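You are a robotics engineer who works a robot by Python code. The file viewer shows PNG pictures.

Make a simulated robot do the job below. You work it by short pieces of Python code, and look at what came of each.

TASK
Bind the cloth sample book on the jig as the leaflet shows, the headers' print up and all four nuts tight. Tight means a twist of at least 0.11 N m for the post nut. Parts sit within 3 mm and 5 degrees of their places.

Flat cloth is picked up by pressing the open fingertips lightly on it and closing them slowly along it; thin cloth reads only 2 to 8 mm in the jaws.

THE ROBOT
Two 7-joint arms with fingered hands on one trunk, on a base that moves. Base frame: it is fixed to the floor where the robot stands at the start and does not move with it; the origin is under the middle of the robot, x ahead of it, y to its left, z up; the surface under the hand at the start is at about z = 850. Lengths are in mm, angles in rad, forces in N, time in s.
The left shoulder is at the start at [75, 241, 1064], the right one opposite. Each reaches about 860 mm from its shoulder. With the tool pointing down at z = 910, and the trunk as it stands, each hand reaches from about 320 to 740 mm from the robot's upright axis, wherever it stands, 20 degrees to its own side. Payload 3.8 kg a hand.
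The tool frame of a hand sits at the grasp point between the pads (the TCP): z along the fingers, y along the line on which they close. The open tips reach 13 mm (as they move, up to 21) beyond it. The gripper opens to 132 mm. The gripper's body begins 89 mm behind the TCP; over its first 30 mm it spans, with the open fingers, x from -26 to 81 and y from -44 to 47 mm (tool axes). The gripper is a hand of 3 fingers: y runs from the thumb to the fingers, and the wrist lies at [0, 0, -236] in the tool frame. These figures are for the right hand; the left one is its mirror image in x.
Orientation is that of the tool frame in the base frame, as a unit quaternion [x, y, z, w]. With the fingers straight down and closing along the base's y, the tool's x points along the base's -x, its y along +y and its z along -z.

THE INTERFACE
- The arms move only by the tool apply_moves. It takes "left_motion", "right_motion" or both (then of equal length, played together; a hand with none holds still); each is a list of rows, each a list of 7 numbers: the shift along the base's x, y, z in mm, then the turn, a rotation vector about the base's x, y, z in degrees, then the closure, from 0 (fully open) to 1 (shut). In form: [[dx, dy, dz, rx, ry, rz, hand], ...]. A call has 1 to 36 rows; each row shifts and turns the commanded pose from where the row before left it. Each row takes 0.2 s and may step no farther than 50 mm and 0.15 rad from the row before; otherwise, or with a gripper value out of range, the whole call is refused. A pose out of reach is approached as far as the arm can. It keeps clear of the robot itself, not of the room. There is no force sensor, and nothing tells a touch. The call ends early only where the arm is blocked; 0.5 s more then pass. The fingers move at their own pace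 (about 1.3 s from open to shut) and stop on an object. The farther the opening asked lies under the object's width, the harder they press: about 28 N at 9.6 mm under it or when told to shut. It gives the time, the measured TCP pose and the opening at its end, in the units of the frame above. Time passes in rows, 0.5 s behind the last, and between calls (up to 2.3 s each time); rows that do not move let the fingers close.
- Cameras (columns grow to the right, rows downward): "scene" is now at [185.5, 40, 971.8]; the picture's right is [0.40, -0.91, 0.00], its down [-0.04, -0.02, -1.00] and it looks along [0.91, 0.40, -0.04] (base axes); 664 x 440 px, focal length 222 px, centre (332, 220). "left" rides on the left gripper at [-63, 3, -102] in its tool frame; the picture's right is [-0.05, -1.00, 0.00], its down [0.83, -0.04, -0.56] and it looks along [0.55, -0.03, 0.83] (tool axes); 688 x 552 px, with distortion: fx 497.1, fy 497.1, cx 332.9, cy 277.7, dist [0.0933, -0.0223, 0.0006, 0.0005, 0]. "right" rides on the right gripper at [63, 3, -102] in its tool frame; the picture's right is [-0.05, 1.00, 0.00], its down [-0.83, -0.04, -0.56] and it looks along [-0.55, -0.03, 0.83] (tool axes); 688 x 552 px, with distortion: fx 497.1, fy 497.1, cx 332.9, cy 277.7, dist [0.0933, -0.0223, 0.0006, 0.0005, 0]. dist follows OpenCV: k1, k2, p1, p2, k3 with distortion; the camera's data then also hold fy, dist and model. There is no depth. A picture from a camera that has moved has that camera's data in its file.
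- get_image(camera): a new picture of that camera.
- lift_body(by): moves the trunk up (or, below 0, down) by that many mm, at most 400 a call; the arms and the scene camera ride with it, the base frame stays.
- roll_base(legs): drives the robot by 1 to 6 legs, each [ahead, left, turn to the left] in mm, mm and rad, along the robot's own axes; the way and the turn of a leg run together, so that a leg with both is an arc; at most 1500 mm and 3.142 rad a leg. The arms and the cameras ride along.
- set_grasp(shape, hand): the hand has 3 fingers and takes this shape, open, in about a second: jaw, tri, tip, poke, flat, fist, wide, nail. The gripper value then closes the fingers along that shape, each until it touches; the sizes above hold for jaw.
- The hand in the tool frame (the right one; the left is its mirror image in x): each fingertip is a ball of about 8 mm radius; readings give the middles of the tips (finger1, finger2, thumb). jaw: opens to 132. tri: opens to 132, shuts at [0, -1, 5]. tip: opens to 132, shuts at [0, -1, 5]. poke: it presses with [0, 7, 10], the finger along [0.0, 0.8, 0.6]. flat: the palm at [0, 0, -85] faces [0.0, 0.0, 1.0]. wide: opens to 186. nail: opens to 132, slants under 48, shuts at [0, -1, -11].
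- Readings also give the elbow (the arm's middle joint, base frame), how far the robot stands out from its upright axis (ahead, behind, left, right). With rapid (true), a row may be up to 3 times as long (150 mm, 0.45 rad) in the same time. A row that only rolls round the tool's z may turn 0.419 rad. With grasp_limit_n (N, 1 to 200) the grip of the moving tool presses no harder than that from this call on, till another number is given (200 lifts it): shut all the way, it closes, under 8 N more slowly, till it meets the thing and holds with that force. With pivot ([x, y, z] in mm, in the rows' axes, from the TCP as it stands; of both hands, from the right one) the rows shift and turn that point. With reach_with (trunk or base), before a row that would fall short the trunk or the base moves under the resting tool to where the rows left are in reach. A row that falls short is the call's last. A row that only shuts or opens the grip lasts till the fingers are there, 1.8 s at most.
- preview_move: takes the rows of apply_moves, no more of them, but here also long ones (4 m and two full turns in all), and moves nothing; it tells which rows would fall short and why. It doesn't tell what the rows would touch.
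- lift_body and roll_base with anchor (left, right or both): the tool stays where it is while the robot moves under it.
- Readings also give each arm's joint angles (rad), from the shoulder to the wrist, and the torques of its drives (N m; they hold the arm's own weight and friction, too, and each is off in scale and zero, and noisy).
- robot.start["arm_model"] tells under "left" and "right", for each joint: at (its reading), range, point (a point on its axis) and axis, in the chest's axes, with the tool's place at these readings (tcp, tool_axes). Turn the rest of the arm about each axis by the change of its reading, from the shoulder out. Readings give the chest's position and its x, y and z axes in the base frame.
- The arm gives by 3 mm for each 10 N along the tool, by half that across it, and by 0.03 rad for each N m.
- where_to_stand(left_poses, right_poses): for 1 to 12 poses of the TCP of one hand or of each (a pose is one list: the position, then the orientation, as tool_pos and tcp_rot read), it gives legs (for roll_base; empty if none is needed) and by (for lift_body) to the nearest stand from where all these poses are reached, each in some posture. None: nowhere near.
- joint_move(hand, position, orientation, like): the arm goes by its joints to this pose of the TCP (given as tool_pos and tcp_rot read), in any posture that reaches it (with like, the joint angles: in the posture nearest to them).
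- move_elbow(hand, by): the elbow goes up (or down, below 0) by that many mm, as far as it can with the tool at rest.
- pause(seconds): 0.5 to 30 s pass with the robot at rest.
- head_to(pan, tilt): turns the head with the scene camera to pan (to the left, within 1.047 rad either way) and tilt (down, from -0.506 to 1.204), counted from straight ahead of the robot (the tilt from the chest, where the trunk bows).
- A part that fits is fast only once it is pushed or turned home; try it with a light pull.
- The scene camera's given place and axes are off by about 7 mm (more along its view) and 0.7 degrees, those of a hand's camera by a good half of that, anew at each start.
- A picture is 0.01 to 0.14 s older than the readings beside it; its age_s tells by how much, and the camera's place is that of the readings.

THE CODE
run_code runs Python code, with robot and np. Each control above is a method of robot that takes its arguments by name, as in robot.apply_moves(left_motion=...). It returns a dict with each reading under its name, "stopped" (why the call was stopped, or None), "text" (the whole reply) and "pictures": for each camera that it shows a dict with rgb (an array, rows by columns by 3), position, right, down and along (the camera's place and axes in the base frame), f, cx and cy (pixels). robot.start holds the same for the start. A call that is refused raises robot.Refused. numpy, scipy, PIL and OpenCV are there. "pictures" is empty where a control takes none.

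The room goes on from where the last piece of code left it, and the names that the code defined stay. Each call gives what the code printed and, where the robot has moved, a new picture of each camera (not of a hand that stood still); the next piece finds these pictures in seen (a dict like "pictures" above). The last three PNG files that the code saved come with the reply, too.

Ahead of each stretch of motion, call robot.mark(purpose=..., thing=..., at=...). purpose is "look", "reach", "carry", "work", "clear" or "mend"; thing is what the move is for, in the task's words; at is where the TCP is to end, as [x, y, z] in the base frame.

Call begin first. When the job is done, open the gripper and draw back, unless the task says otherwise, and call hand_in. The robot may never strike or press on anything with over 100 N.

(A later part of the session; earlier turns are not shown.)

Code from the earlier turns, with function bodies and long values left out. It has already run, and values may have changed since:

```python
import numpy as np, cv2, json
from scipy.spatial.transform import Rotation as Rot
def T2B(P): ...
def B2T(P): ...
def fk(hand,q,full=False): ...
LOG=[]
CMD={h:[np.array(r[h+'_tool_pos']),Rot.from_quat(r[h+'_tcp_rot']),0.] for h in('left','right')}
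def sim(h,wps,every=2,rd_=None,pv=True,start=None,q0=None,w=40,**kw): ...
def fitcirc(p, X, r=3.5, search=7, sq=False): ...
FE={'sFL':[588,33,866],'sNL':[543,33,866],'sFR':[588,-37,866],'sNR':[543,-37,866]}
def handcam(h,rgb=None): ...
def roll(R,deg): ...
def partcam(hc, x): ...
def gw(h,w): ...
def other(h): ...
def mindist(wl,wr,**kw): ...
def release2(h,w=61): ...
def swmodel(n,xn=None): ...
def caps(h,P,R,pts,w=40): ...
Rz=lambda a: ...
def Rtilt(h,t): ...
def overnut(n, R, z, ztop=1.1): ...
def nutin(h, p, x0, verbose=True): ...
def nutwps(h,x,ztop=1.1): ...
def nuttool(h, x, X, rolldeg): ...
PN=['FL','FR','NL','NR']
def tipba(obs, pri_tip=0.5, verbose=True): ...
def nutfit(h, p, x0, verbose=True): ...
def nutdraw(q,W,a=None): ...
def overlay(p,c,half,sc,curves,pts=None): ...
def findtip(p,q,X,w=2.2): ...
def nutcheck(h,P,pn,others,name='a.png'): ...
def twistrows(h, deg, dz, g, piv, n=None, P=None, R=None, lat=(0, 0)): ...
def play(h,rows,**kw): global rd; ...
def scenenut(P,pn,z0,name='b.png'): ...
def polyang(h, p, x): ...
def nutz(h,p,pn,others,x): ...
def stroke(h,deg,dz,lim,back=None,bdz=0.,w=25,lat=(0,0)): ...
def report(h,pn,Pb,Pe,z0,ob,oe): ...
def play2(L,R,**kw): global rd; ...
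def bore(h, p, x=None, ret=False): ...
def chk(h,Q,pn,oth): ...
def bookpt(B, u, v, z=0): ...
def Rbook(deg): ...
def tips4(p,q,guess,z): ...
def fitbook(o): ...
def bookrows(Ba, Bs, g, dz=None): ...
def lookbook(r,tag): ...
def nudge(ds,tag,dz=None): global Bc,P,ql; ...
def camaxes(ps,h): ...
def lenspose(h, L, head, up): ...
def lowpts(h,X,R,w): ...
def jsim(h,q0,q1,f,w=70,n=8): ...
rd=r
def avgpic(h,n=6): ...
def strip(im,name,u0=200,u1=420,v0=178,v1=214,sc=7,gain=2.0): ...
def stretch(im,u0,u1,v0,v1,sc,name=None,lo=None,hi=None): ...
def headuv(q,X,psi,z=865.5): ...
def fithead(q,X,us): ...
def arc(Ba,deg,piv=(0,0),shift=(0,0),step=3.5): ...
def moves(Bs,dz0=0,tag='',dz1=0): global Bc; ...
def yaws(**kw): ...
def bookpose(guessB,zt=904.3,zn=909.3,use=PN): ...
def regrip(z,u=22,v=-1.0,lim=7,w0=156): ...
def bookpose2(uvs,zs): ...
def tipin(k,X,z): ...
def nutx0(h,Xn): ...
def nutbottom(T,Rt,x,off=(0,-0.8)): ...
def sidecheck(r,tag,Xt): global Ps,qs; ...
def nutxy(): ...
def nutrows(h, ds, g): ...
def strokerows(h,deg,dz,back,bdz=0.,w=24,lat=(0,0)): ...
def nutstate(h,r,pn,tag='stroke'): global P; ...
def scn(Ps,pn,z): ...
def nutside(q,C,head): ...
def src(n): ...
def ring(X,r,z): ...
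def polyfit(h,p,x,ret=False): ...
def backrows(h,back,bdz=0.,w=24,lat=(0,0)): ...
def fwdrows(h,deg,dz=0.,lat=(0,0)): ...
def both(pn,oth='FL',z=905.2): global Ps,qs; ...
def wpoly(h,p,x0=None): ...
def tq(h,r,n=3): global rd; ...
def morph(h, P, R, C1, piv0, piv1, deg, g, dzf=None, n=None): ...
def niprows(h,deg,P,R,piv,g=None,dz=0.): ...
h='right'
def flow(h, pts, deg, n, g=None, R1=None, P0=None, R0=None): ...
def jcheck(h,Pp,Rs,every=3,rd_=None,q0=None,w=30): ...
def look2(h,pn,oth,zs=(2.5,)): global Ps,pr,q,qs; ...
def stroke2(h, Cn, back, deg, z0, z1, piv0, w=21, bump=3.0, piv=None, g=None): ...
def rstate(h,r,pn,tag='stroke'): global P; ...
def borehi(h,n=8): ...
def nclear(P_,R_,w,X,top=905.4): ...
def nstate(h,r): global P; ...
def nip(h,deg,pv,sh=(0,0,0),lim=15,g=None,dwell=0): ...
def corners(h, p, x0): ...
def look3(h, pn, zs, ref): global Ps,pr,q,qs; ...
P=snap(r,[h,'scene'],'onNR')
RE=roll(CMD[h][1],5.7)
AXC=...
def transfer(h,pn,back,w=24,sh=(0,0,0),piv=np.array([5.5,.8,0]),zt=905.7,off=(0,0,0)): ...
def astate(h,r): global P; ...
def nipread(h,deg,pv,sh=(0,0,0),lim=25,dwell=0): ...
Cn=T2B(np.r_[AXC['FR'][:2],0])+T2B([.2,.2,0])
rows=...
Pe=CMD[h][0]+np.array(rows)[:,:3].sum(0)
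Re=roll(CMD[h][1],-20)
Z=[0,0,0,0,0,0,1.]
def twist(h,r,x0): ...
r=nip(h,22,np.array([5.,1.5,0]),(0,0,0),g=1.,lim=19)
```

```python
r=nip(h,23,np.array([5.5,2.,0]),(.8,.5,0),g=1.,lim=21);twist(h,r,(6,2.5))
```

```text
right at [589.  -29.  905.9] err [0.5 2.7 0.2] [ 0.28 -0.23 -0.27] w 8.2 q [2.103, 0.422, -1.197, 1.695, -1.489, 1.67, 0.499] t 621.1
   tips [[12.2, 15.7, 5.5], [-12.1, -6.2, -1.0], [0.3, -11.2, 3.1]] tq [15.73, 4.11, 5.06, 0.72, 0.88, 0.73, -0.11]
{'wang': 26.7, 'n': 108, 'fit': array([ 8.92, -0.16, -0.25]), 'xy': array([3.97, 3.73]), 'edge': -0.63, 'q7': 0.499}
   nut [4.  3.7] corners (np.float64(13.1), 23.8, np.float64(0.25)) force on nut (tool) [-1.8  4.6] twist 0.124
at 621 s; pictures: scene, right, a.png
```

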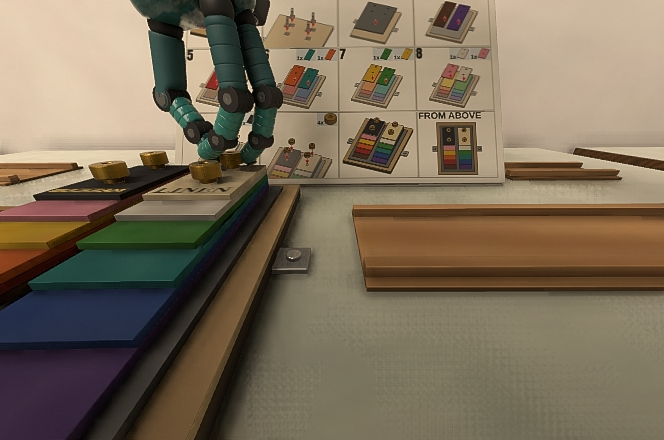

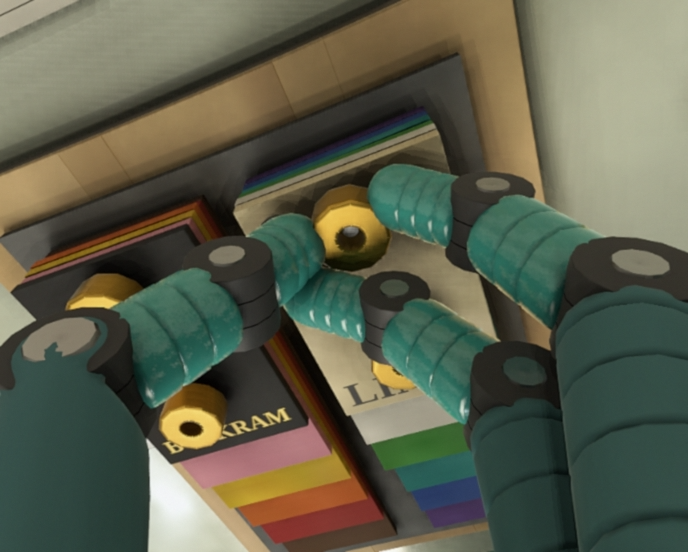

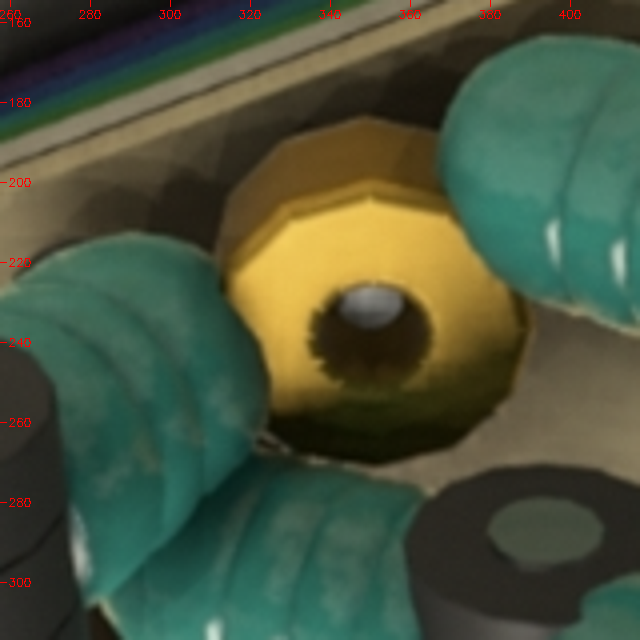

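```python
for k,v in enumerate(LOG):
    if v.get('tag') not in('nip','pinch') or v.get('cam') not in('left','right'): continue
    hh=v['cam'];d=v['rd'];T_=np.array(d[hh+'_fingertips']);best_=None
    for x0 in((6,1.5),(0,3),(9.5,2)):
        try:
            x=nutin(hh,v,np.r_[x0[0],x0[1],.5,np.pi,0,0],False);pc=partcam(handcam(hh,v['rgb']),x);f_=fitcirc(pc,[0,0,0],3.1,4,False)
            if best_ is None or f_[2]<best_[0]: best_=(f_[2],x)
        except Exception as e: pass
    x=best_[1];Rt=Rot.from_quat(d[hh+'_tcp_rot']);pos=B2T(np.array(d[hh+'_tool_pos'])+Rt.apply(x[:3]));pn=min(PN,key=lambda n:np.hypot(*(FE['pt'+n][:2]-pos[:2])));o=[]
    for t in T_:
        e=t[:2]-x[:2];w=B2T(Rt.apply([e[0],e[1],0]));o.append('%4.0f:%4.1f(z%3.1f)'%(np.degrees(np.arctan2(w[1],w[0]))%360,np.hypot(*e),t[2]))
    tq7=d[hh+'_joint torques'][6];print(d['clock'],pn,hh[0],'nut',x[:2].round(1),*o,'w',d[hh+'_grip_width'],'z',d[hh+'_tool_pos'][2],'tq',round(-tq7 if hh=='left' else tq7+.259,2))
```

```text
456.7 FR l nut [0.2 2.9]   67:13.1(z3.3)  213:13.1(z3.0)  317:12.9(z1.7) w 9.2 z 904.9 tq 0.08
465.4 FL l nut [-1.5  3.7]   52:13.5(z4.7)  178:14.2(z4.0)  278:14.5(z3.6) w 7.2 z 906.1 tq 0.08
469.1 FL l nut [6.1 1.4]  143:19.1(z3.2)  231:15.7(z5.4)   51:16.9(z2.5) w 14.2 z 905.3 tq 0.01
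470.8 FL l nut [6.  1.7]   78:18.2(z0.4)  187:15.5(z5.4)   12:14.7(z3.7) w 10.3 z 905.9 tq 0.07
471.5 FL l nut [6.3 1.4]   66:18.2(z1.8)  170:16.1(z5.1)  355:16.1(z3.8) w 9.0 z 906.0 tq 0.19
472.1 FL l nut [9.  0.7]   54:21.6(z1.9)  150:15.2(z4.9)  349:16.8(z3.8) w 9.9 z 906.7 tq 0.15
479.3 FR l nut [5.8 1.8]   76:18.3(z1.3)  196:12.2(z5.2)   13:13.3(z3.2) w 8.5 z 905.5 tq 0.18
480.0 FR l nut [4.4 1.7]   74:16.3(z4.1)  186:13.1(z5.2)  348:13.2(z2.9) w 8.7 z 906.6 tq 0.06
481.3 FR l nut [6.3 3.1]   18:18.5(z-1.2)  154:11.2(z5.0)  335:11.2(z2.9) w 6.4 z 905.6 tq 0.17
534.4 NL r nut [ 8.5 -0.3]  265:12.9(z4.5)  178:21.1(z3.0)  109:12.9(z3.4) w 8.0 z 907.5 tq 0.09
539.0 NL r nut [8.1 0.4]  249:13.5(z4.7)  157:21.0(z2.5)   85:14.9(z3.9) w 8.1 z 908.0 tq -0.0
540.0 NL r nut [8.  1.4]  205:14.2(z5.8)   98:20.2(z1.1)   42:13.6(z4.0) w 5.8 z 907.6 tq 0.16
540.8 NL r nut [7.6 1.1]  191:14.6(z5.8)   92:20.1(z1.7)   23:14.2(z4.6) w 6.8 z 907.5 tq 0.04
541.8 NL r nut [7. 2.]  155:11.9(z4.9)   48:19.8(z1.4)  342:14.3(z3.0) w 6.3 z 906.7 tq -0.0
546.2 NL r nut [6.1 1.3]  263:13.0(z4.9)  139:18.9(z-0.2)   82:13.7(z2.2) w 8.4 z 905.7 tq 0.15
547.0 NL r nut [5.  1.8]  248:13.1(z4.9)  118:17.3(z0.3)   59:13.3(z3.5) w 8.1 z 905.5 tq 0.07
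548.2 NL r nut [6.8 1.5]  215:12.5(z4.9)   82:20.3(z-1.2)   43:13.9(z3.4) w 5.8 z 907.4 tq 0.18
607.0 NR r nut [7.4 1.3]  257:11.7(z5.2)  143:19.6(z0.6)   90:12.7(z2.1) w 8.3 z 905.5 tq 0.06
607.9 NR r nut [6.9 1.9]  241:11.4(z5.2)  121:19.1(z0.6)   67:13.1(z2.2) w 6.5 z 906.6 tq 0.18
608.9 NR r nut [6.6 2.3]  218:11.1(z5.2)   88:18.9(z-0.1)   40:13.3(z2.2) w 6.5 z 906.4 tq 0.16
609.7 NR r nut [6.2 2.5]  196:11.2(z5.2)   62:18.4(z-0.1)   13:13.3(z2.2) w 6.5 z 906.6 tq 0.23
610.5 NR r nut [4.3 4.6]  185:10.8(z5.2)   20:18.4(z-2.6)  335:12.6(z2.8) w 6.0 z 905.7 tq 0.1
616.2 FR r nut [-1.9  5.1]  352:16.8(z3.1)  161:15.3(z-0.4)  110:11.1(z1.4) w 6.8 z 905.8 tq 0.06
619.7 FR r nut [5.6 1.9]  321:15.3(z5.5)  200:17.8(z1.9)  138:15.8(z3.4) w 11.5 z 906.1 tq 0.08
620.4 FR r nut [6.5 2.8]  298:14.1(z5.5)  166:19.3(z0.9)  118:15.3(z3.1) w 8.4 z 905.8 tq 0.15
621.1 FR r nut [4.2 3.7]  284:14.4(z5.5)  129:19.1(z-1.0)   85:15.4(z3.1) w 8.2 z 905.9 tq 0.15
at 621 s; pictures: none, as the robot has not moved
```

```python
def transfer(h,pn,back0,back,w=24,sh=(0,0,0),piv=np.array([4.5,.8,0]),zt=905.7,off=(0,0,0)):
    Rc=CMD[h][1];assert (Rc.inv()*roll(RE,-back0)).magnitude()<.03,np.degrees((Rc.inv()*roll(RE,-back0)).as_rotvec())
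    d=Rc.apply(sh)/3;rows=[list(map(float,np.r_[d*(i<3),0,0,0,gw(h,w_)])) for i,w_ in enumerate((7,13,19,w-2))];P0=CMD[h][0]+3*d;g=gw(h,w)
    deg=back0-back;Rn=roll(Rc,deg);Pn=T2B(AXC[pn]+[0,0,zt]+np.array(off))-Rn.apply(piv)
    n=max(int(np.ceil(abs(deg)/23))+1,5);up=[[0,0,z,0,0,0,gw(h,w-2)] for z in(5,10)];w_=np.ones(n);w_[0]=w_[-1]=.5;t=np.r_[0,np.cumsum(w_)]/w_.sum()
    zz=np.interp(t,[0,.2,.8,1],[P0[2]+15,925,925,zt+14]);Q=[np.r_[(P0+(Pn-P0)*a)[:2],z] for a,z in zip(t,zz)]
    mid=[list(map(float,np.r_[Q[i+1]-Q[i],0,0,-deg*(t[i+1]-t[i]),g])) for i in range(n)];dn=[[0,0,-z,0,0,0,g] for z in(8,4.5,1.5)]
    return rows+up+mid+dn,Pn,deg
print([(b,float(nclear(T2B(AXC['FL']+[.5,.5,906])-roll(RE,-b).apply([5,.8,0]),roll(RE,-b),24,FE['ptNL']).min())) for b in range(225,315,10)])
print([(b,float(nclear(T2B(AXC['NL']+[.5,.5,906])-roll(RE,-b).apply([5,.8,0]),roll(RE,-b),24,FE['ptFL']).min())) for b in range(0,105,10)])
R,Pn,deg=transfer(h,'FL',118,300,sh=(-1.2,1,0),off=(.3,0,0));print(len(R),deg,robot.preview_move(right_motion=R)['text'][:80])
robot.mark(purpose="reach",thing="nut on the far left post (second tightening pass)",at=[float(v) for v in Pn])
r=play(h,R);astate(h,r)
```

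```text
[(225, -1.0), (235, 1.3), (245, 5.3), (255, 10.2), (265, 15.4), (275, 20.3), (285, 24.8), (295, 28.7), (305, 28.4)]
[(0, 10.3), (10, 5.7), (20, 1.7), (30, -0.8), (40, -1.3), (50, 0.1), (60, 3.4), (70, 7.9), (80, 13.0), (90, 18.1), (100, 22.9)]
18 -182 every row is in reach
right fingertips at the last pose, as now bent (base frame
right at [595.6  33.2 906.6] err [1.3 0.1 0.9] [ 0.12  0.32 -0.33] w 23.6 q [2.117, 0.213, -1.155, 1.421, -1.553, 1.716, -2.749] t 625.9
   tips [[12.3, 19.8, 4.9], [-11.4, 19.5, 5.4], [0.1, -21.0, 4.6]] tq [15.85, 4.21, 5.99, -0.22, -0.04, -0.04, -0.16]
{'wang': 12.7, 'n': 59, 'fit': array([ 9.52, -0.39, -0.21]), 'xy': array([4.63, 0.65]), 'edge': -0.3, 'q7': -2.749} (np.float64(27.8), 10.3, np.float64(0.47))
at 626 s; pictures: scene, right, a.png
```

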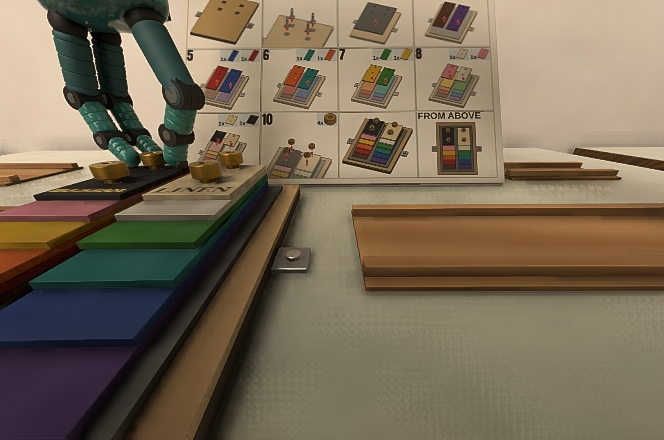

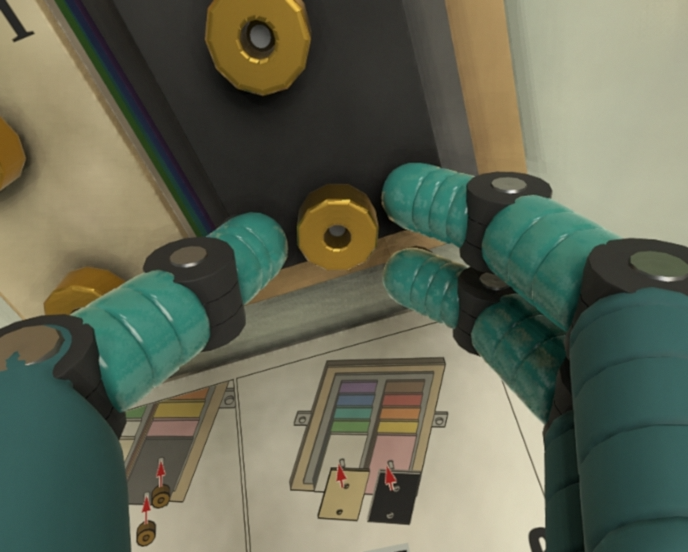

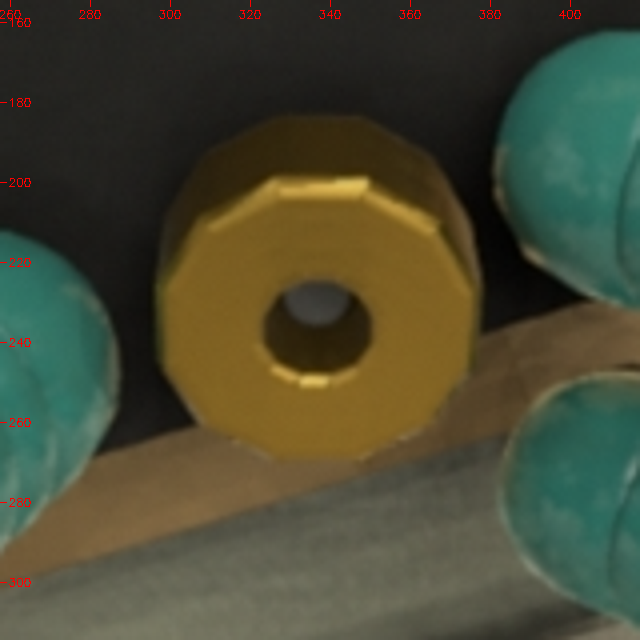

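```python
robot.mark(purpose="work",thing="nut on the far left post (second tightening pass)",at=[float(v) for v in CMD[h][0]])
r=nip(h,25,np.array([4.6,1.2,0]),(0,0,0),g=1.,lim=20,dwell=3);twist(h,r,(5,1.8))
```

```text
right at [592.5  30.9 905.5] err [-0.3 -0.7 -0.2] [ 0.41  0.01 -0.4 ] w 9.5 q [2.115, 0.222, -1.159, 1.436, -1.552, 1.712, -2.304] t 627.8
   tips [[11.6, 15.5, 4.9], [-11.6, 1.1, 1.9], [-1.1, -13.4, 2.7]] tq [15.71, 3.85, 6.5, 0.18, -0.02, -0.51, -0.27]
{'wang': 9.3, 'n': 76, 'fit': array([ 9.3 , -0.05, -0.13]), 'xy': array([5.1 , 1.44]), 'edge': -0.27, 'q7': -2.304}
   nut [5.1 1.4] corners (np.float64(26.7), 14.2, np.float64(0.27)) force on nut (tool) [1.5 1.4] twist -0.016
at 628 s; pictures: scene, right, a.png
```

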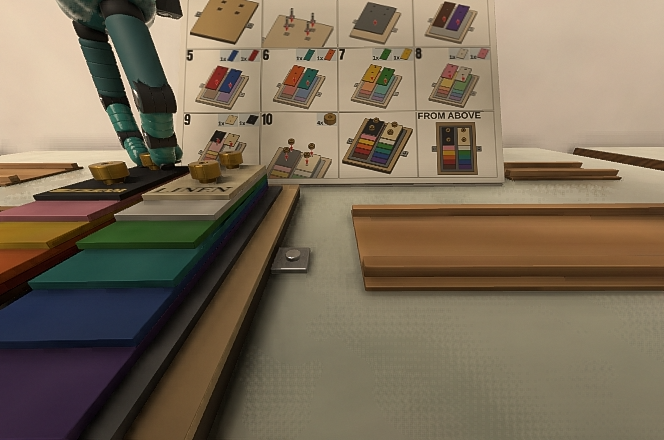

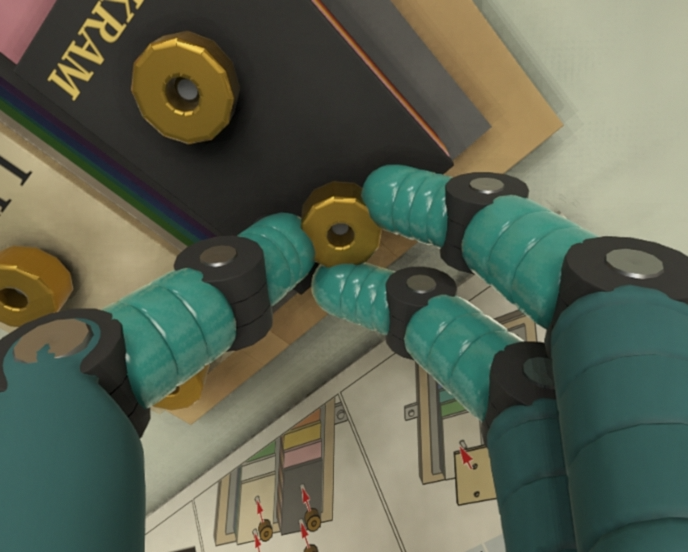

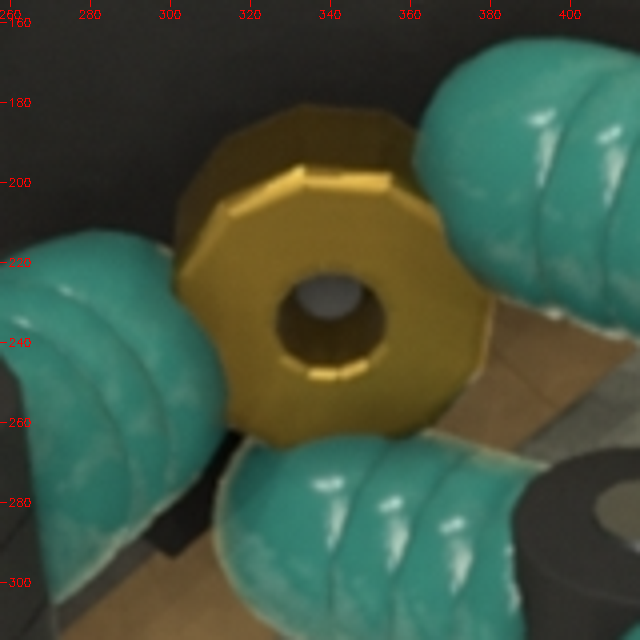

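```python
r=nip(h,20,np.array([5.,1.4,0]),(0,0,0),g=1.,lim=22);twist(h,r,(5,1.8))
```

```text
right at [590.6  29.7 906.4] err [-0.6 -1.2  0.7] [-0.01  0.16 -0.29] w 9.1 q [2.119, 0.223, -1.162, 1.443, -1.546, 1.712, -1.95] t 628.5
   tips [[11.6, 15.5, 4.9], [-11.7, -2.1, 0.8], [0.9, -11.3, 2.7]] tq [16.61, 4.18, 6.87, -0.1, -0.37, -0.92, -0.13]
{'wang': 5.8, 'n': 59, 'fit': array([ 9.47,  0.41, -0.18]), 'xy': array([5.45, 2.38]), 'edge': -0.63, 'q7': -1.95}
   nut [5.4 2.4] corners (np.float64(9.1), 6.7, np.float64(0.27)) force on nut (tool) [3.  2.8] twist 0.121
at 629 s; pictures: scene, right, a.png
```

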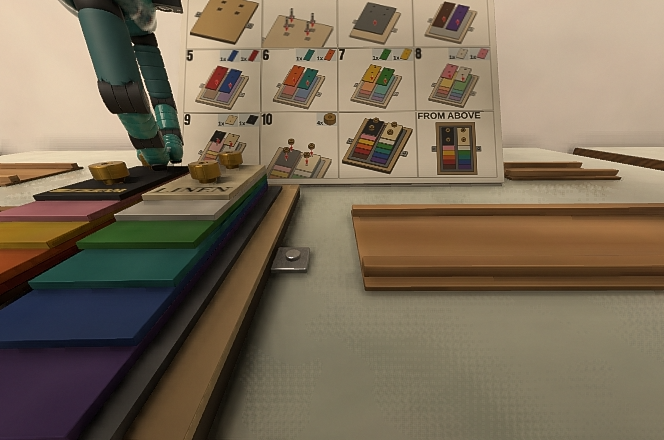

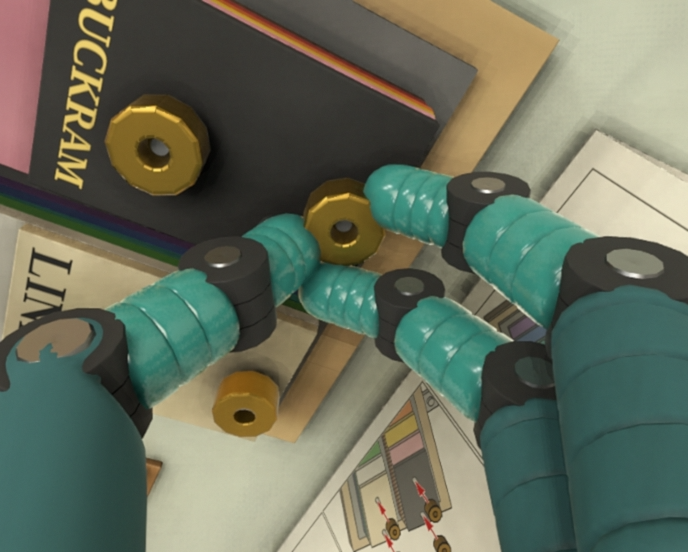

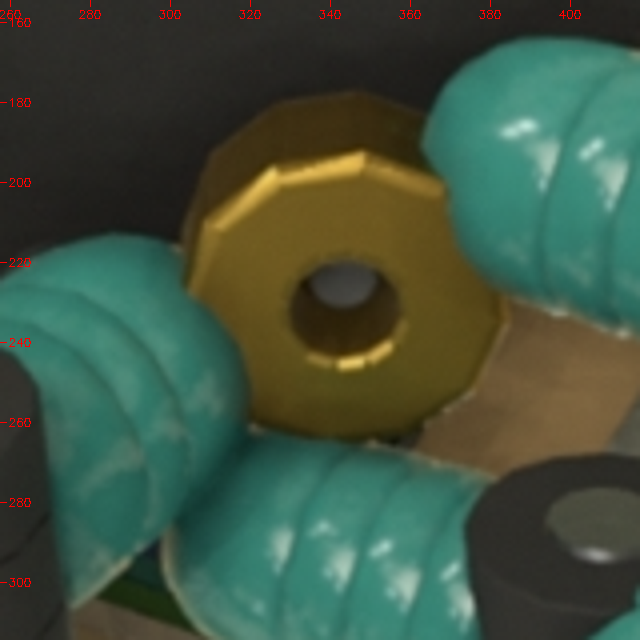

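```python
r=nip(h,20,np.array([5.2,2.,0]),(.3,.3,0),g=1.,lim=23,dwell=2);twist(h,r,(5.4,2.4))
```

```text
right at [587.5  33.3 907.6] err [-1.8  1.8  1.9] [ 0.43  0.19 -0.11] w 7.2 q [2.122, 0.222, -1.164, 1.452, -1.543, 1.705, -1.592] t 629.7
   tips [[11.6, 15.5, 4.9], [-11.9, -2.8, 2.3], [0.2, -11.5, 3.4]] tq [15.41, 5.61, 5.59, -0.99, -0.73, 0.17, -0.01]
{'wang': 6.6, 'n': 68, 'fit': array([ 9.46,  0.43, -0.21]), 'xy': array([2.99, 3.83]), 'edge': -0.78, 'q7': -1.592}
   nut [3.  3.8] corners (np.float64(26.7), 4.5, np.float64(0.29)) force on nut (tool) [-0.9  3. ] twist 0.237
at 630 s; pictures: scene, right, a.png
```

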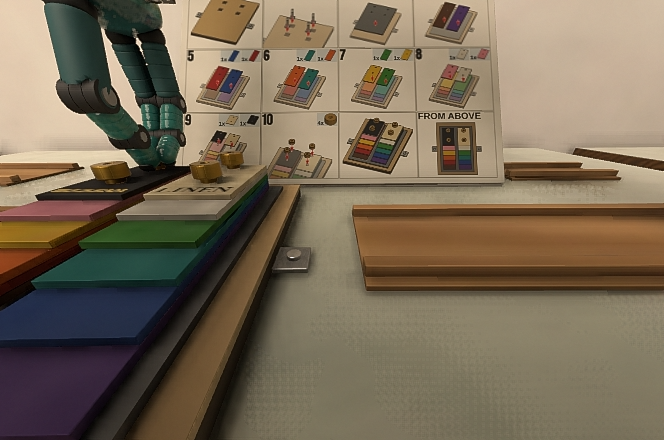

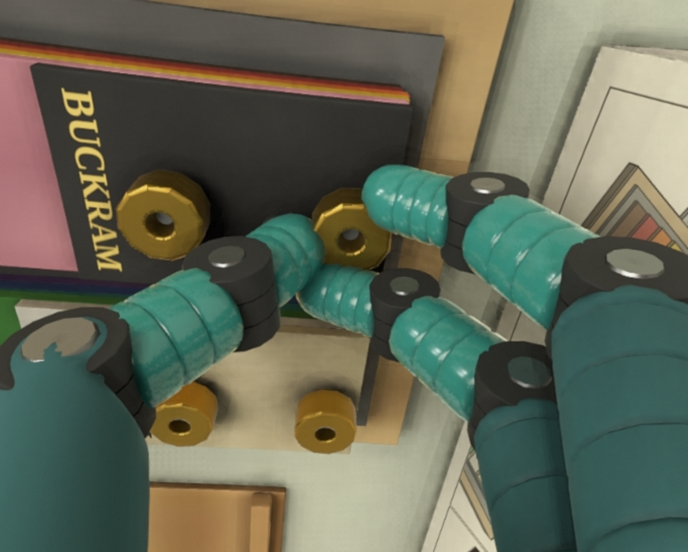

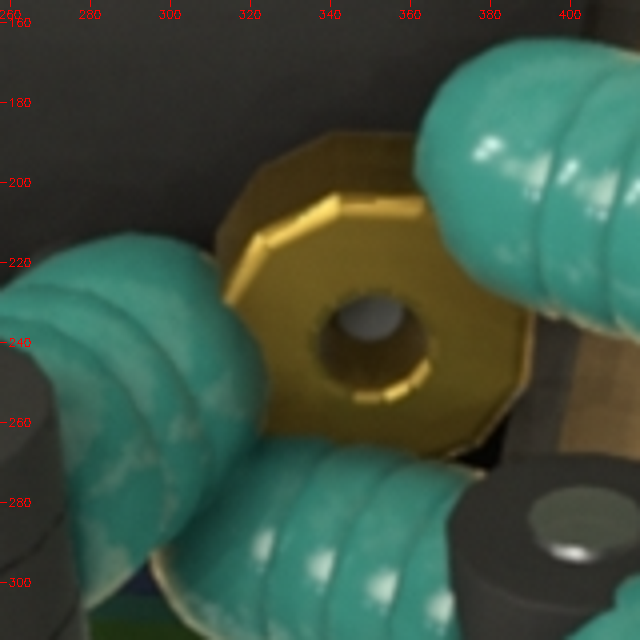

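```python
R,Pn,deg=transfer(h,'NL',235,92,sh=(-2.2,1.2,0),off=(.3,0,0));print(len(R),deg,robot.preview_move(right_motion=R)['text'][:80])
robot.mark(purpose="reach",thing="nut on the near left post (second tightening pass)",at=[float(v) for v in Pn])
r=play(h,R);astate(h,r)
```

```text
17 143 every row is in reach
right fingertips at the last pose, as now bent (base frame
right at [543.   39.4 905.1] err [ 0.   0.6 -0.6] [-0.13 -0.19 -0.3 ] w 25.6 q [2.187, 0.208, -1.222, 1.559, -1.475, 1.642, 1.049] t 633.8
   tips [[11.0, 20.0, 5.0], [-11.6, 19.0, 4.9], [0.1, -20.6, 4.0]] tq [14.51, 4.1, 5.65, -1.11, -0.02, 0.04, -0.32]
{'wang': 26.6, 'n': 127, 'fit': array([ 8.92, -0.24, -0.24]), 'xy': array([ 5.79, -0.47]), 'edge': -0.42, 'q7': 1.049} (np.float64(12.0), 26.7, np.float64(0.7))
at 635 s; pictures: scene, right, a.png
```

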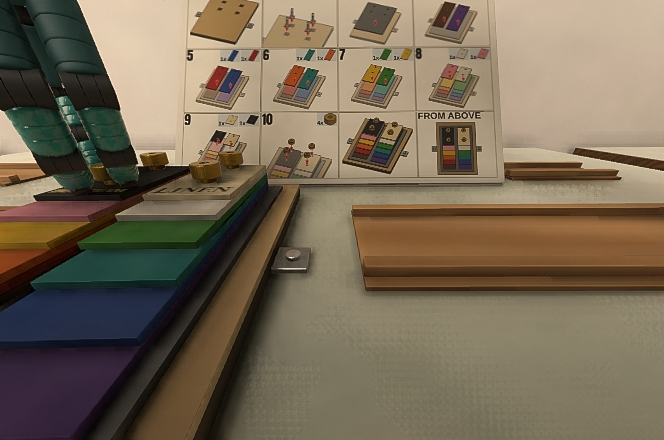

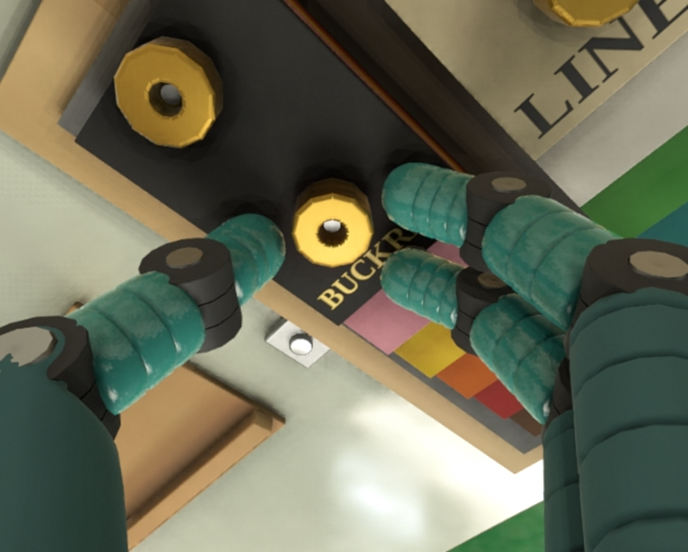

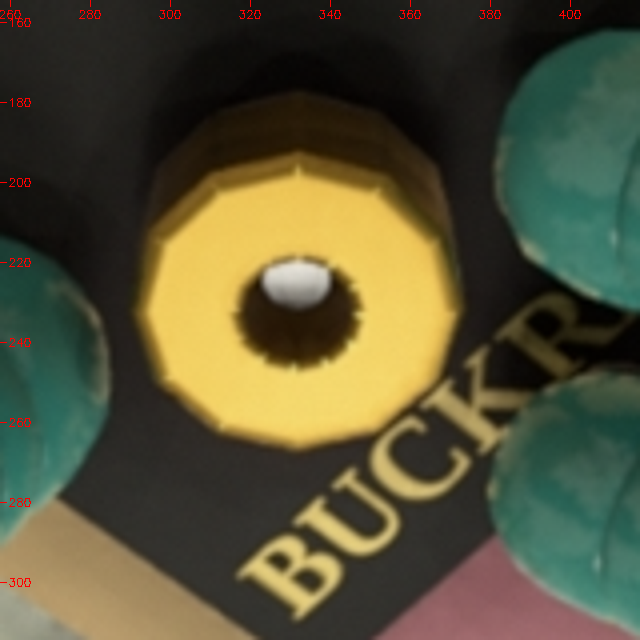

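```python
robot.mark(purpose="work",thing="nut on the near left post (second tightening pass)",at=[float(v) for v in CMD[h][0]])
r=nip(h,20,np.array([5.2,.5,0]),(.6,-.5,0),g=1.,lim=21,dwell=4);twist(h,r,(5.4,1.2))
```

```text
right at [545.3  41.4 904.3] err [-0.   1.9 -1.4] [-0.   -0.   -0.38] w 9.1 q [2.196, 0.206, -1.232, 1.545, -1.466, 1.63, 1.384] t 636.4
   tips [[12.5, 12.5, 4.4], [-12.3, -4.3, 0.3], [0.2, -11.6, 1.7]] tq [15.34, 5.0, 5.85, 0.18, 0.49, 0.56, -0.2]
{'wang': 25.2, 'n': 97, 'fit': array([ 9.09, -0.34, -0.36]), 'xy': array([5.96, 1.46]), 'edge': -1.53, 'q7': 1.384}
   nut [6.  1.5] corners (np.float64(1.8), 26.3, np.float64(0.31)) force on nut (tool) [2.  2.6] twist 0.047
at 636 s; pictures: scene, right, a.png
```

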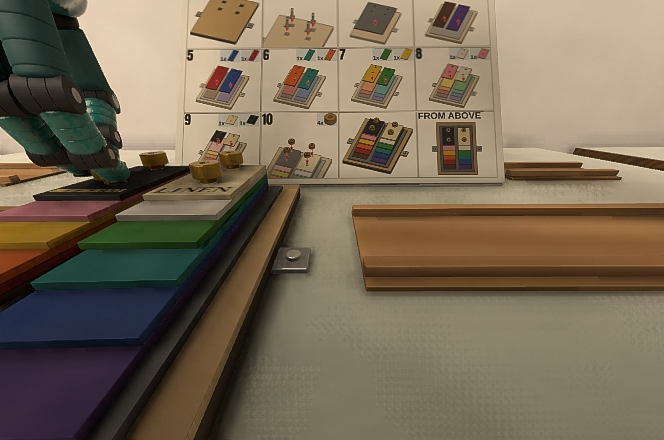

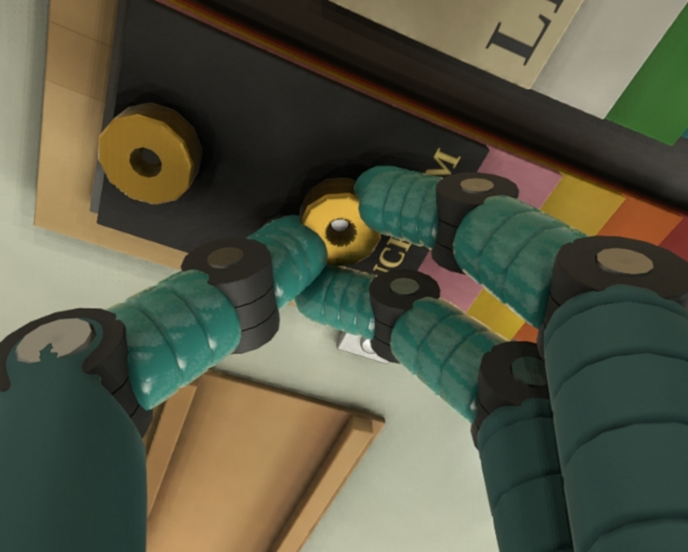

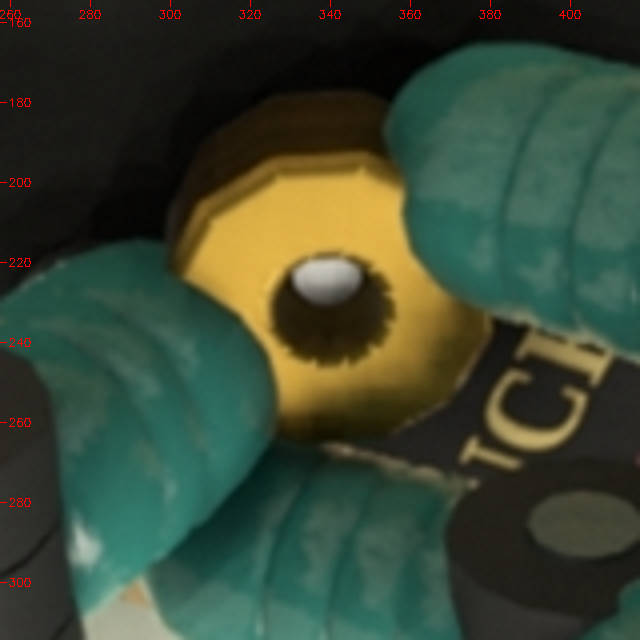

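```python
r=nip(h,20,np.array([5.7,1.4,0]),(.2,0,0),g=1.,lim=21);twist(h,r,(5.8,1.8))
```

```text
right at [548.   41.5 904.9] err [ 0.6  2.  -0.8] [-0.12 -0.23 -0.13] w 8.1 q [2.204, 0.211, -1.244, 1.538, -1.456, 1.621, 1.721] t 637.1
   tips [[11.7, 12.8, 5.6], [-11.8, -5.4, -0.1], [0.2, -11.6, 1.7]] tq [14.9, 4.03, 5.53, -0.22, 0.69, 0.01, -0.11]
{'wang': 23.7, 'n': 88, 'fit': array([ 9.07, -0.58, -0.39]), 'xy': array([6.1, 2. ]), 'edge': -0.15, 'q7': 1.721}
   nut [6.1 2. ] corners (np.float64(19.2), 24.0, np.float64(0.3)) force on nut (tool) [0.6 3. ] twist 0.132
at 637 s; pictures: scene, right, a.png
```

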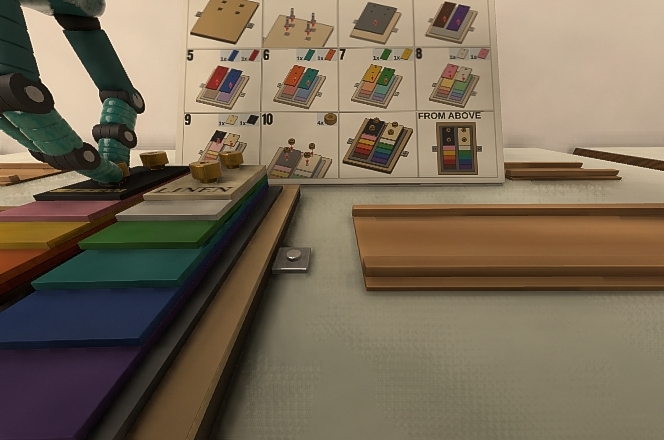

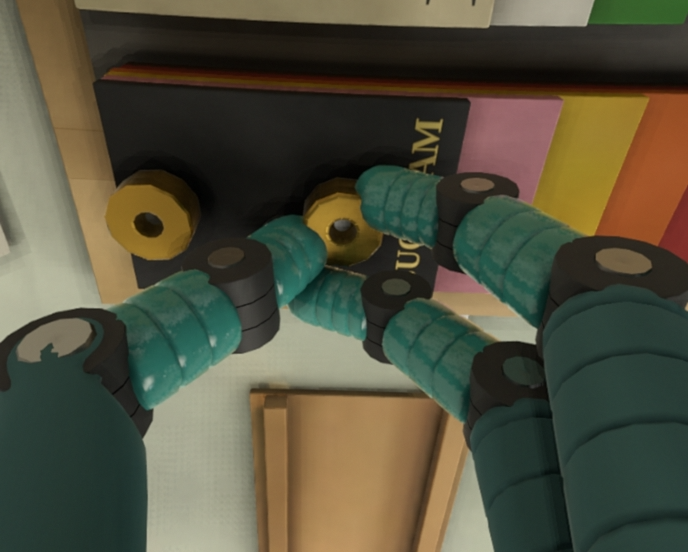

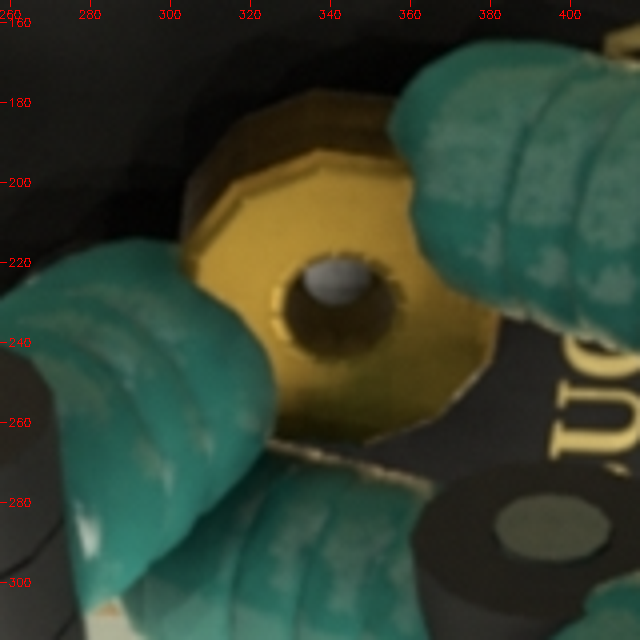

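```python
r=nip(h,22,np.array([5.8,1.7,0]),(.4,0,0),g=1.,lim=23);twist(h,r,(5.8,2.2))
```

```text
right at [550.1  36.5 905.7] err [ 0.5 -1.6  0. ] [-0.41  0.06 -0.53] w 5.1 q [2.211, 0.223, -1.243, 1.541, -1.45, 1.632, 2.105] t 637.9
   tips [[11.4, 10.8, 5.2], [-11.8, -8.7, -2.0], [0.6, -9.6, 2.3]] tq [15.62, 1.82, 6.41, -0.1, 0.46, -1.33, -0.08]
{'wang': 24.9, 'n': 77, 'fit': array([ 9.37,  1.07, -0.14]), 'xy': array([1.47, 4.52]), 'edge': -1.77, 'q7': 2.105}
   nut [1.5 4.5] corners (np.float64(12.5), 24.8, np.float64(0.17)) force on nut (tool) [-3.7  4.6] twist 0.155
at 638 s; pictures: scene, right, a.png
```

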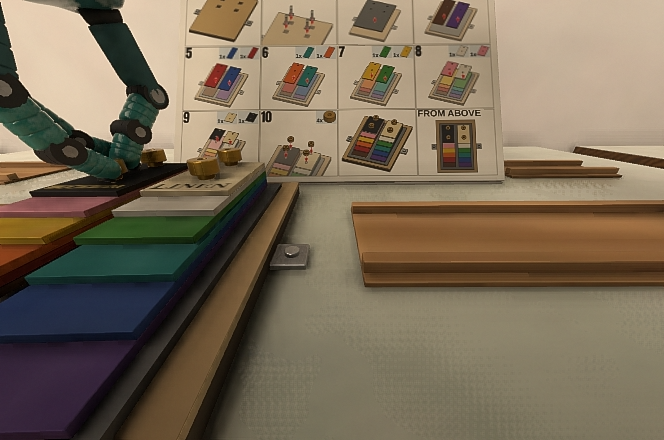

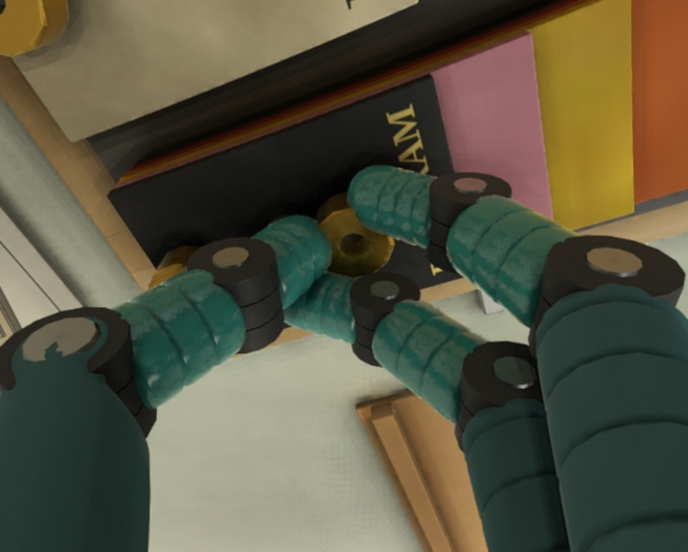

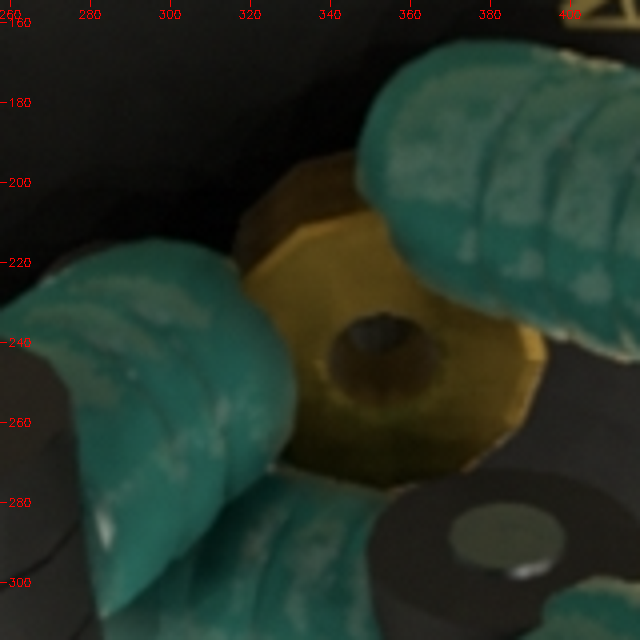

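```python
robot.mark(purpose="clear",thing="nut on the near left post (let go)",at=[float(v) for v in CMD[h][0]+[0,0,25]])
Rc=CMD[h][1];rows=[list(map(float,np.r_[Rc.apply(d),0,0,0,g])) for d,g in(((-1.2,.3,0),1.),((-.8,.3,0),gw(h,12)),((0,0,0),gw(h,21)),((0,0,0),gw(h,21)))]
r=play(h,rows);astate(h,r)
```

```text
right at [549.4  41.6 905.8] err [-0.2  1.4  0.1] [-0.26  0.01 -0.29] w 20.6 q [2.215, 0.211, -1.243, 1.529, -1.45, 1.628, 2.103] t 639.4
   tips [[12.2, 19.2, 5.0], [-11.8, 20.0, 5.4], [0.4, -19.5, 4.4]] tq [14.89, 4.53, 5.54, -0.58, -0.04, 0.09, -0.29]
{'wang': 26.5, 'n': 153, 'fit': array([ 9.25, -0.16,  0.02]), 'xy': array([6.69, 0.79]), 'edge': -0.39, 'q7': 2.103} (np.float64(12.2), 24.9, np.float64(0.47))
at 639 s; pictures: scene, right, a.png
```

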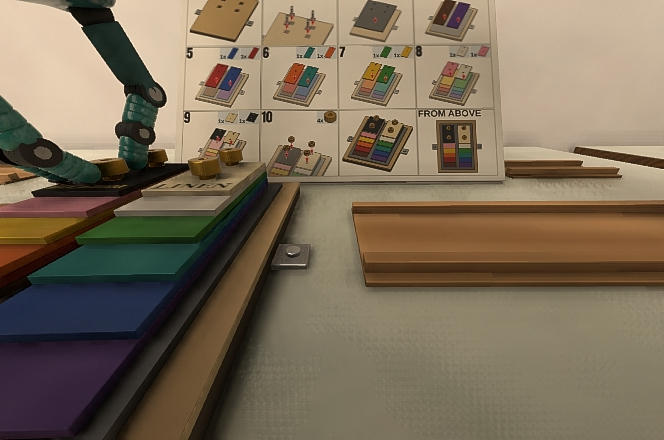

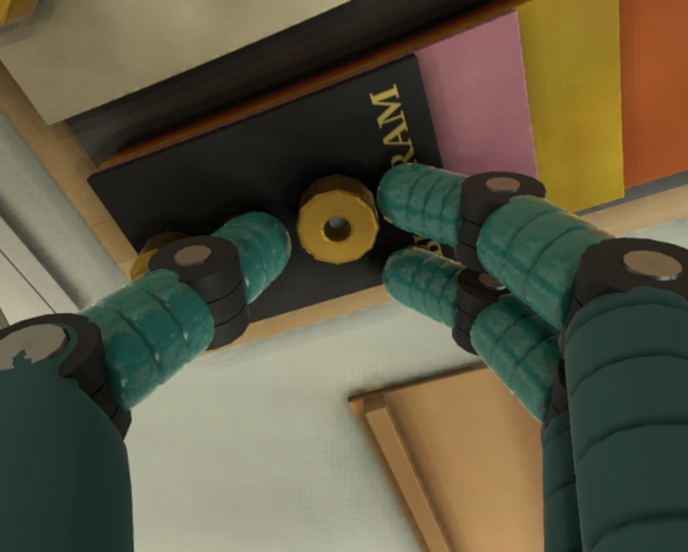

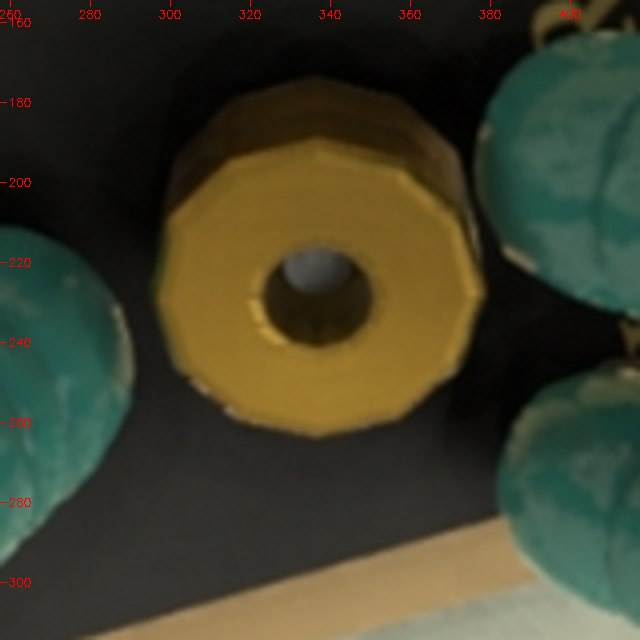

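```python
print(CMD)
print(B2T(CMD['right'][0]))
```

```text
{'left': [array([366.41604604, 477.55333358, 994.13333333]), Rotation.from_matrix(array([[ 0.55752843, -0.83015784,  0.        ],
                            [-0.83015784, -0.55752843, -0.        ],
                            [ 0.        , -0.        , -1.        ]])), 0.8602150537634409], 'right': [array([488.56759642, 255.02283   , 905.7       ]), Rotation.from_matrix(array([[ 0.10947486, -0.99398957, -0.        ],
                            [-0.99398957, -0.10947486,  0.        ],
                            [-0.        ,  0.        , -1.        ]])), 0.8409090909090909]}
[549.65061722  40.23852738 905.7       ]
at 639 s; pictures: none, as the robot has not moved
```

```python
h='right'
Pc=B2T(CMD[h][0]);R0=CMD[h][1]
print(rd['right_joint angles'])
print(rd['text'])
# withdrawal candidates
for deg in (0,-40,40):
    print('deg',deg)
    R1=Rot.from_rotvec([0,0,np.radians(deg)])*R0
    wps=[(Pc+[0,0,14],None,None,9),(Pc+[0,-3,38],None,None,18),(np.array([535,-90,985.]),Rot.from_rotvec([0,0,np.radians(deg*.5)])*R0,gw(h,40),35),(np.array([515,-240,995.]),R1,gw(h,60),40)]
    sim(h,wps,every=3)
```

```text
[2.215, 0.211, -1.243, 1.529, -1.45, 1.628, 2.103]
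clock: 639.4
left_tool_pos: [368.1, 477.2, 992.8]
left_tcp_rot: [0.881, -0.473, -0.002, -0.002]
left_grip_width: 27.2
left_shape: wide
left_fingertips: [[-11.9, 20.1, 5.2], [11.3, 21.2, 5.6], [-0.2, -22.4, 3.9]]
left_joint angles: [1.817, 2.211, -1.072, 2.175, 2.042, -1.662, -2.487]
left_joint torques: [3.68, 3.2, 4.09, -1.91, -0.05, -0.08, 0.02]
left_elbow: [74.1, 468.8, 1188.5]
right_tool_pos: [487.8, 256.2, 905.8]
right_tcp_rot: [0.743, -0.669, 0.002, 0.001]
right_grip_width: 20.6
right_shape: jaw
right_fingertips: [[12.2, 19.2, 5.0], [-11.8, 20.0, 5.4], [0.4, -19.5, 4.4]]
right_joint angles: [2.215, 0.211, -1.243, 1.529, -1.45, 1.628, 2.103]
right_joint torques: [14.89, 4.53, 5.54, -0.58, -0.04, 0.09, -0.29]
right_elbow: [638.2, 1.8, 1124.2]
right joints allow a turn about the tool's z of: [0.873, -5.061]
trunk travel left (down, up): [-372.0, 109.0]
robot x, y, heading: [234.9, -40.6, 0.406]
stands out: [452.0, 280.0, 612.0, 311.0]
chest position: [274.3, -26.8, 1071.4]
chest axes: [[0.8183, 0.3513, -0.4549], [-0.3944, 0.9189, 0.0], [0.418, 0.1794, 0.8905]]
head pan, tilt: [0.0, 0.449]
deg 0
0 [550.  40. 906.] [ 2.21  0.21 -1.24  1.53 -1.45  1.62  2.1 ] 0.0 0.0 elb [ 589. -256. 1123.] wr [ 550.   40. 1142.] [(83, 'fing-table'), (83, 'fing-table')]
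3 [550.  39. 935.] [ 2.25  0.23 -1.2   1.52 -1.41  1.66  2.09] 0.0 0.0 elb [ 586. -256. 1139.] wr [ 550.   39. 1171.] [(99, 'tip-leaf'), (103, 'fing-leaf')]
6 [542. -29. 974.] [ 2.25  0.43 -1.12  1.76 -1.32  1.72  2.16] 0.0 0.0 elb [ 598. -318. 1158.] wr [ 542.  -29. 1210.] [(126, 'tip-leaf'), (131, 'fing-leaf')]
9 [ 528. -142.  990.] [ 2.17  0.75 -1.02  2.1  -1.2   1.76  2.2 ] 0.0 0.0 elb [ 596. -426. 1160.] wr [ 528. -142. 1227.] [(147, 'tip-leaf'), (151, 'fing-leaf')]
12 [ 515. -240.  995.] [ 2.07  1.07 -0.89  2.32 -1.08  1.78  2.12] 0.0 0.0 elb [ 560. -526. 1155.] wr [ 515. -240. 1231.] [(161, 'tip-leaf'), (165, 'fing-leaf')]
every row is in reach
right fingertips at the last pose, as now bent (base frame): [[550.0, -29.0, 990.0], [547.0, -5.0, 990.0], [588.0, -13.0, 991.0]]
deg -40
0 [550.  40. 906.] [ 2.21  0.21 -1.24  1.53 -1.45  1.62  2.1 ] 0.0 0.0 elb [ 589. -256. 1123.] wr [ 550.   40. 1142.] [(83, 'fing-table'), (83, 'fing-table')]
3 [550.  39. 935.] [ 2.25  0.23 -1.2   1.52 -1.41  1.66  2.09] 0.0 0.0 elb [ 586. -256. 1139.] wr [ 550.   39. 1171.] [(99, 'tip-leaf'), (103, 'fing-leaf')]
6 [542. -29. 974.] [ 2.26  0.43 -1.14  1.76 -1.31  1.71  2.37] 0.0 0.0 elb [ 597. -319. 1162.] wr [ 542.  -29. 1210.] [(128, 'tip-leaf'), (134, 'fing-leaf')]
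9 [ 528. -142.  990.] [ 2.21  0.77 -1.07  2.1  -1.18  1.72  2.66] 0.0 0.0 elb [ 592. -429. 1173.] wr [ 528. -142. 1227.] [(153, 'tip-leaf'), (161, 'fing-leaf')]
12 [ 515. -240.  995.] [ 2.15  1.11 -0.99  2.33 -1.07  1.71  2.78] 0.0 0.0 elb [ 550. -532. 1175.] wr [ 515. -240. 1231.] [(170, 'tip-leaf'), (171, 'upper-table')]
every row is in reach
right fingertips at the last pose, as now bent (base frame): [[545.0, -15.0, 990.0], [558.0, 6.0, 990.0], [584.0, -26.0, 991.0]]
deg 40
0 [550.  40. 906.] [ 2.21  0.21 -1.24  1.53 -1.45  1.62  2.1 ] 0.0 0.0 elb [ 589. -256. 1123.] wr [ 550.   40. 1142.] [(83, 'fing-table'), (83, 'fing-table')]
3 [550.  39. 935.] [ 2.25  0.23 -1.2   1.52 -1.41  1.66  2.09] 0.0 0.0 elb [ 586. -256. 1139.] wr [ 550.   39. 1171.] [(99, 'tip-leaf'), (103, 'fing-leaf')]
6 [542. -29. 974.] [ 2.24  0.42 -1.11  1.76 -1.33  1.74  1.95] 0.0 0.0 elb [ 599. -317. 1154.] wr [ 542.  -29. 1210.] [(125, 'tip-leaf'), (129, 'fing-leaf')]
9 [ 528. -142.  990.] [ 2.13  0.73 -0.97  2.1  -1.22  1.81  1.74] 0.0 0.0 elb [ 599. -422. 1148.] wr [ 528. -142. 1227.] [(146, 'tip-leaf'), (150, 'fing-leaf')]
12 [ 515. -240.  995.] [ 2.    1.01 -0.8   2.32 -1.1   1.86  1.46] 0.0 0.0 elb [ 569. -518. 1134.] wr [ 515. -240. 1231.] [(162, 'tip-leaf'), (167, 'fing-leaf')]
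every row is in reach
right fingertips at the last pose, as now bent (base frame): [[563.0, -37.0, 990.0], [545.0, -21.0, 990.0], [582.0, -1.0, 991.0]]
at 639 s; pictures: scene
```

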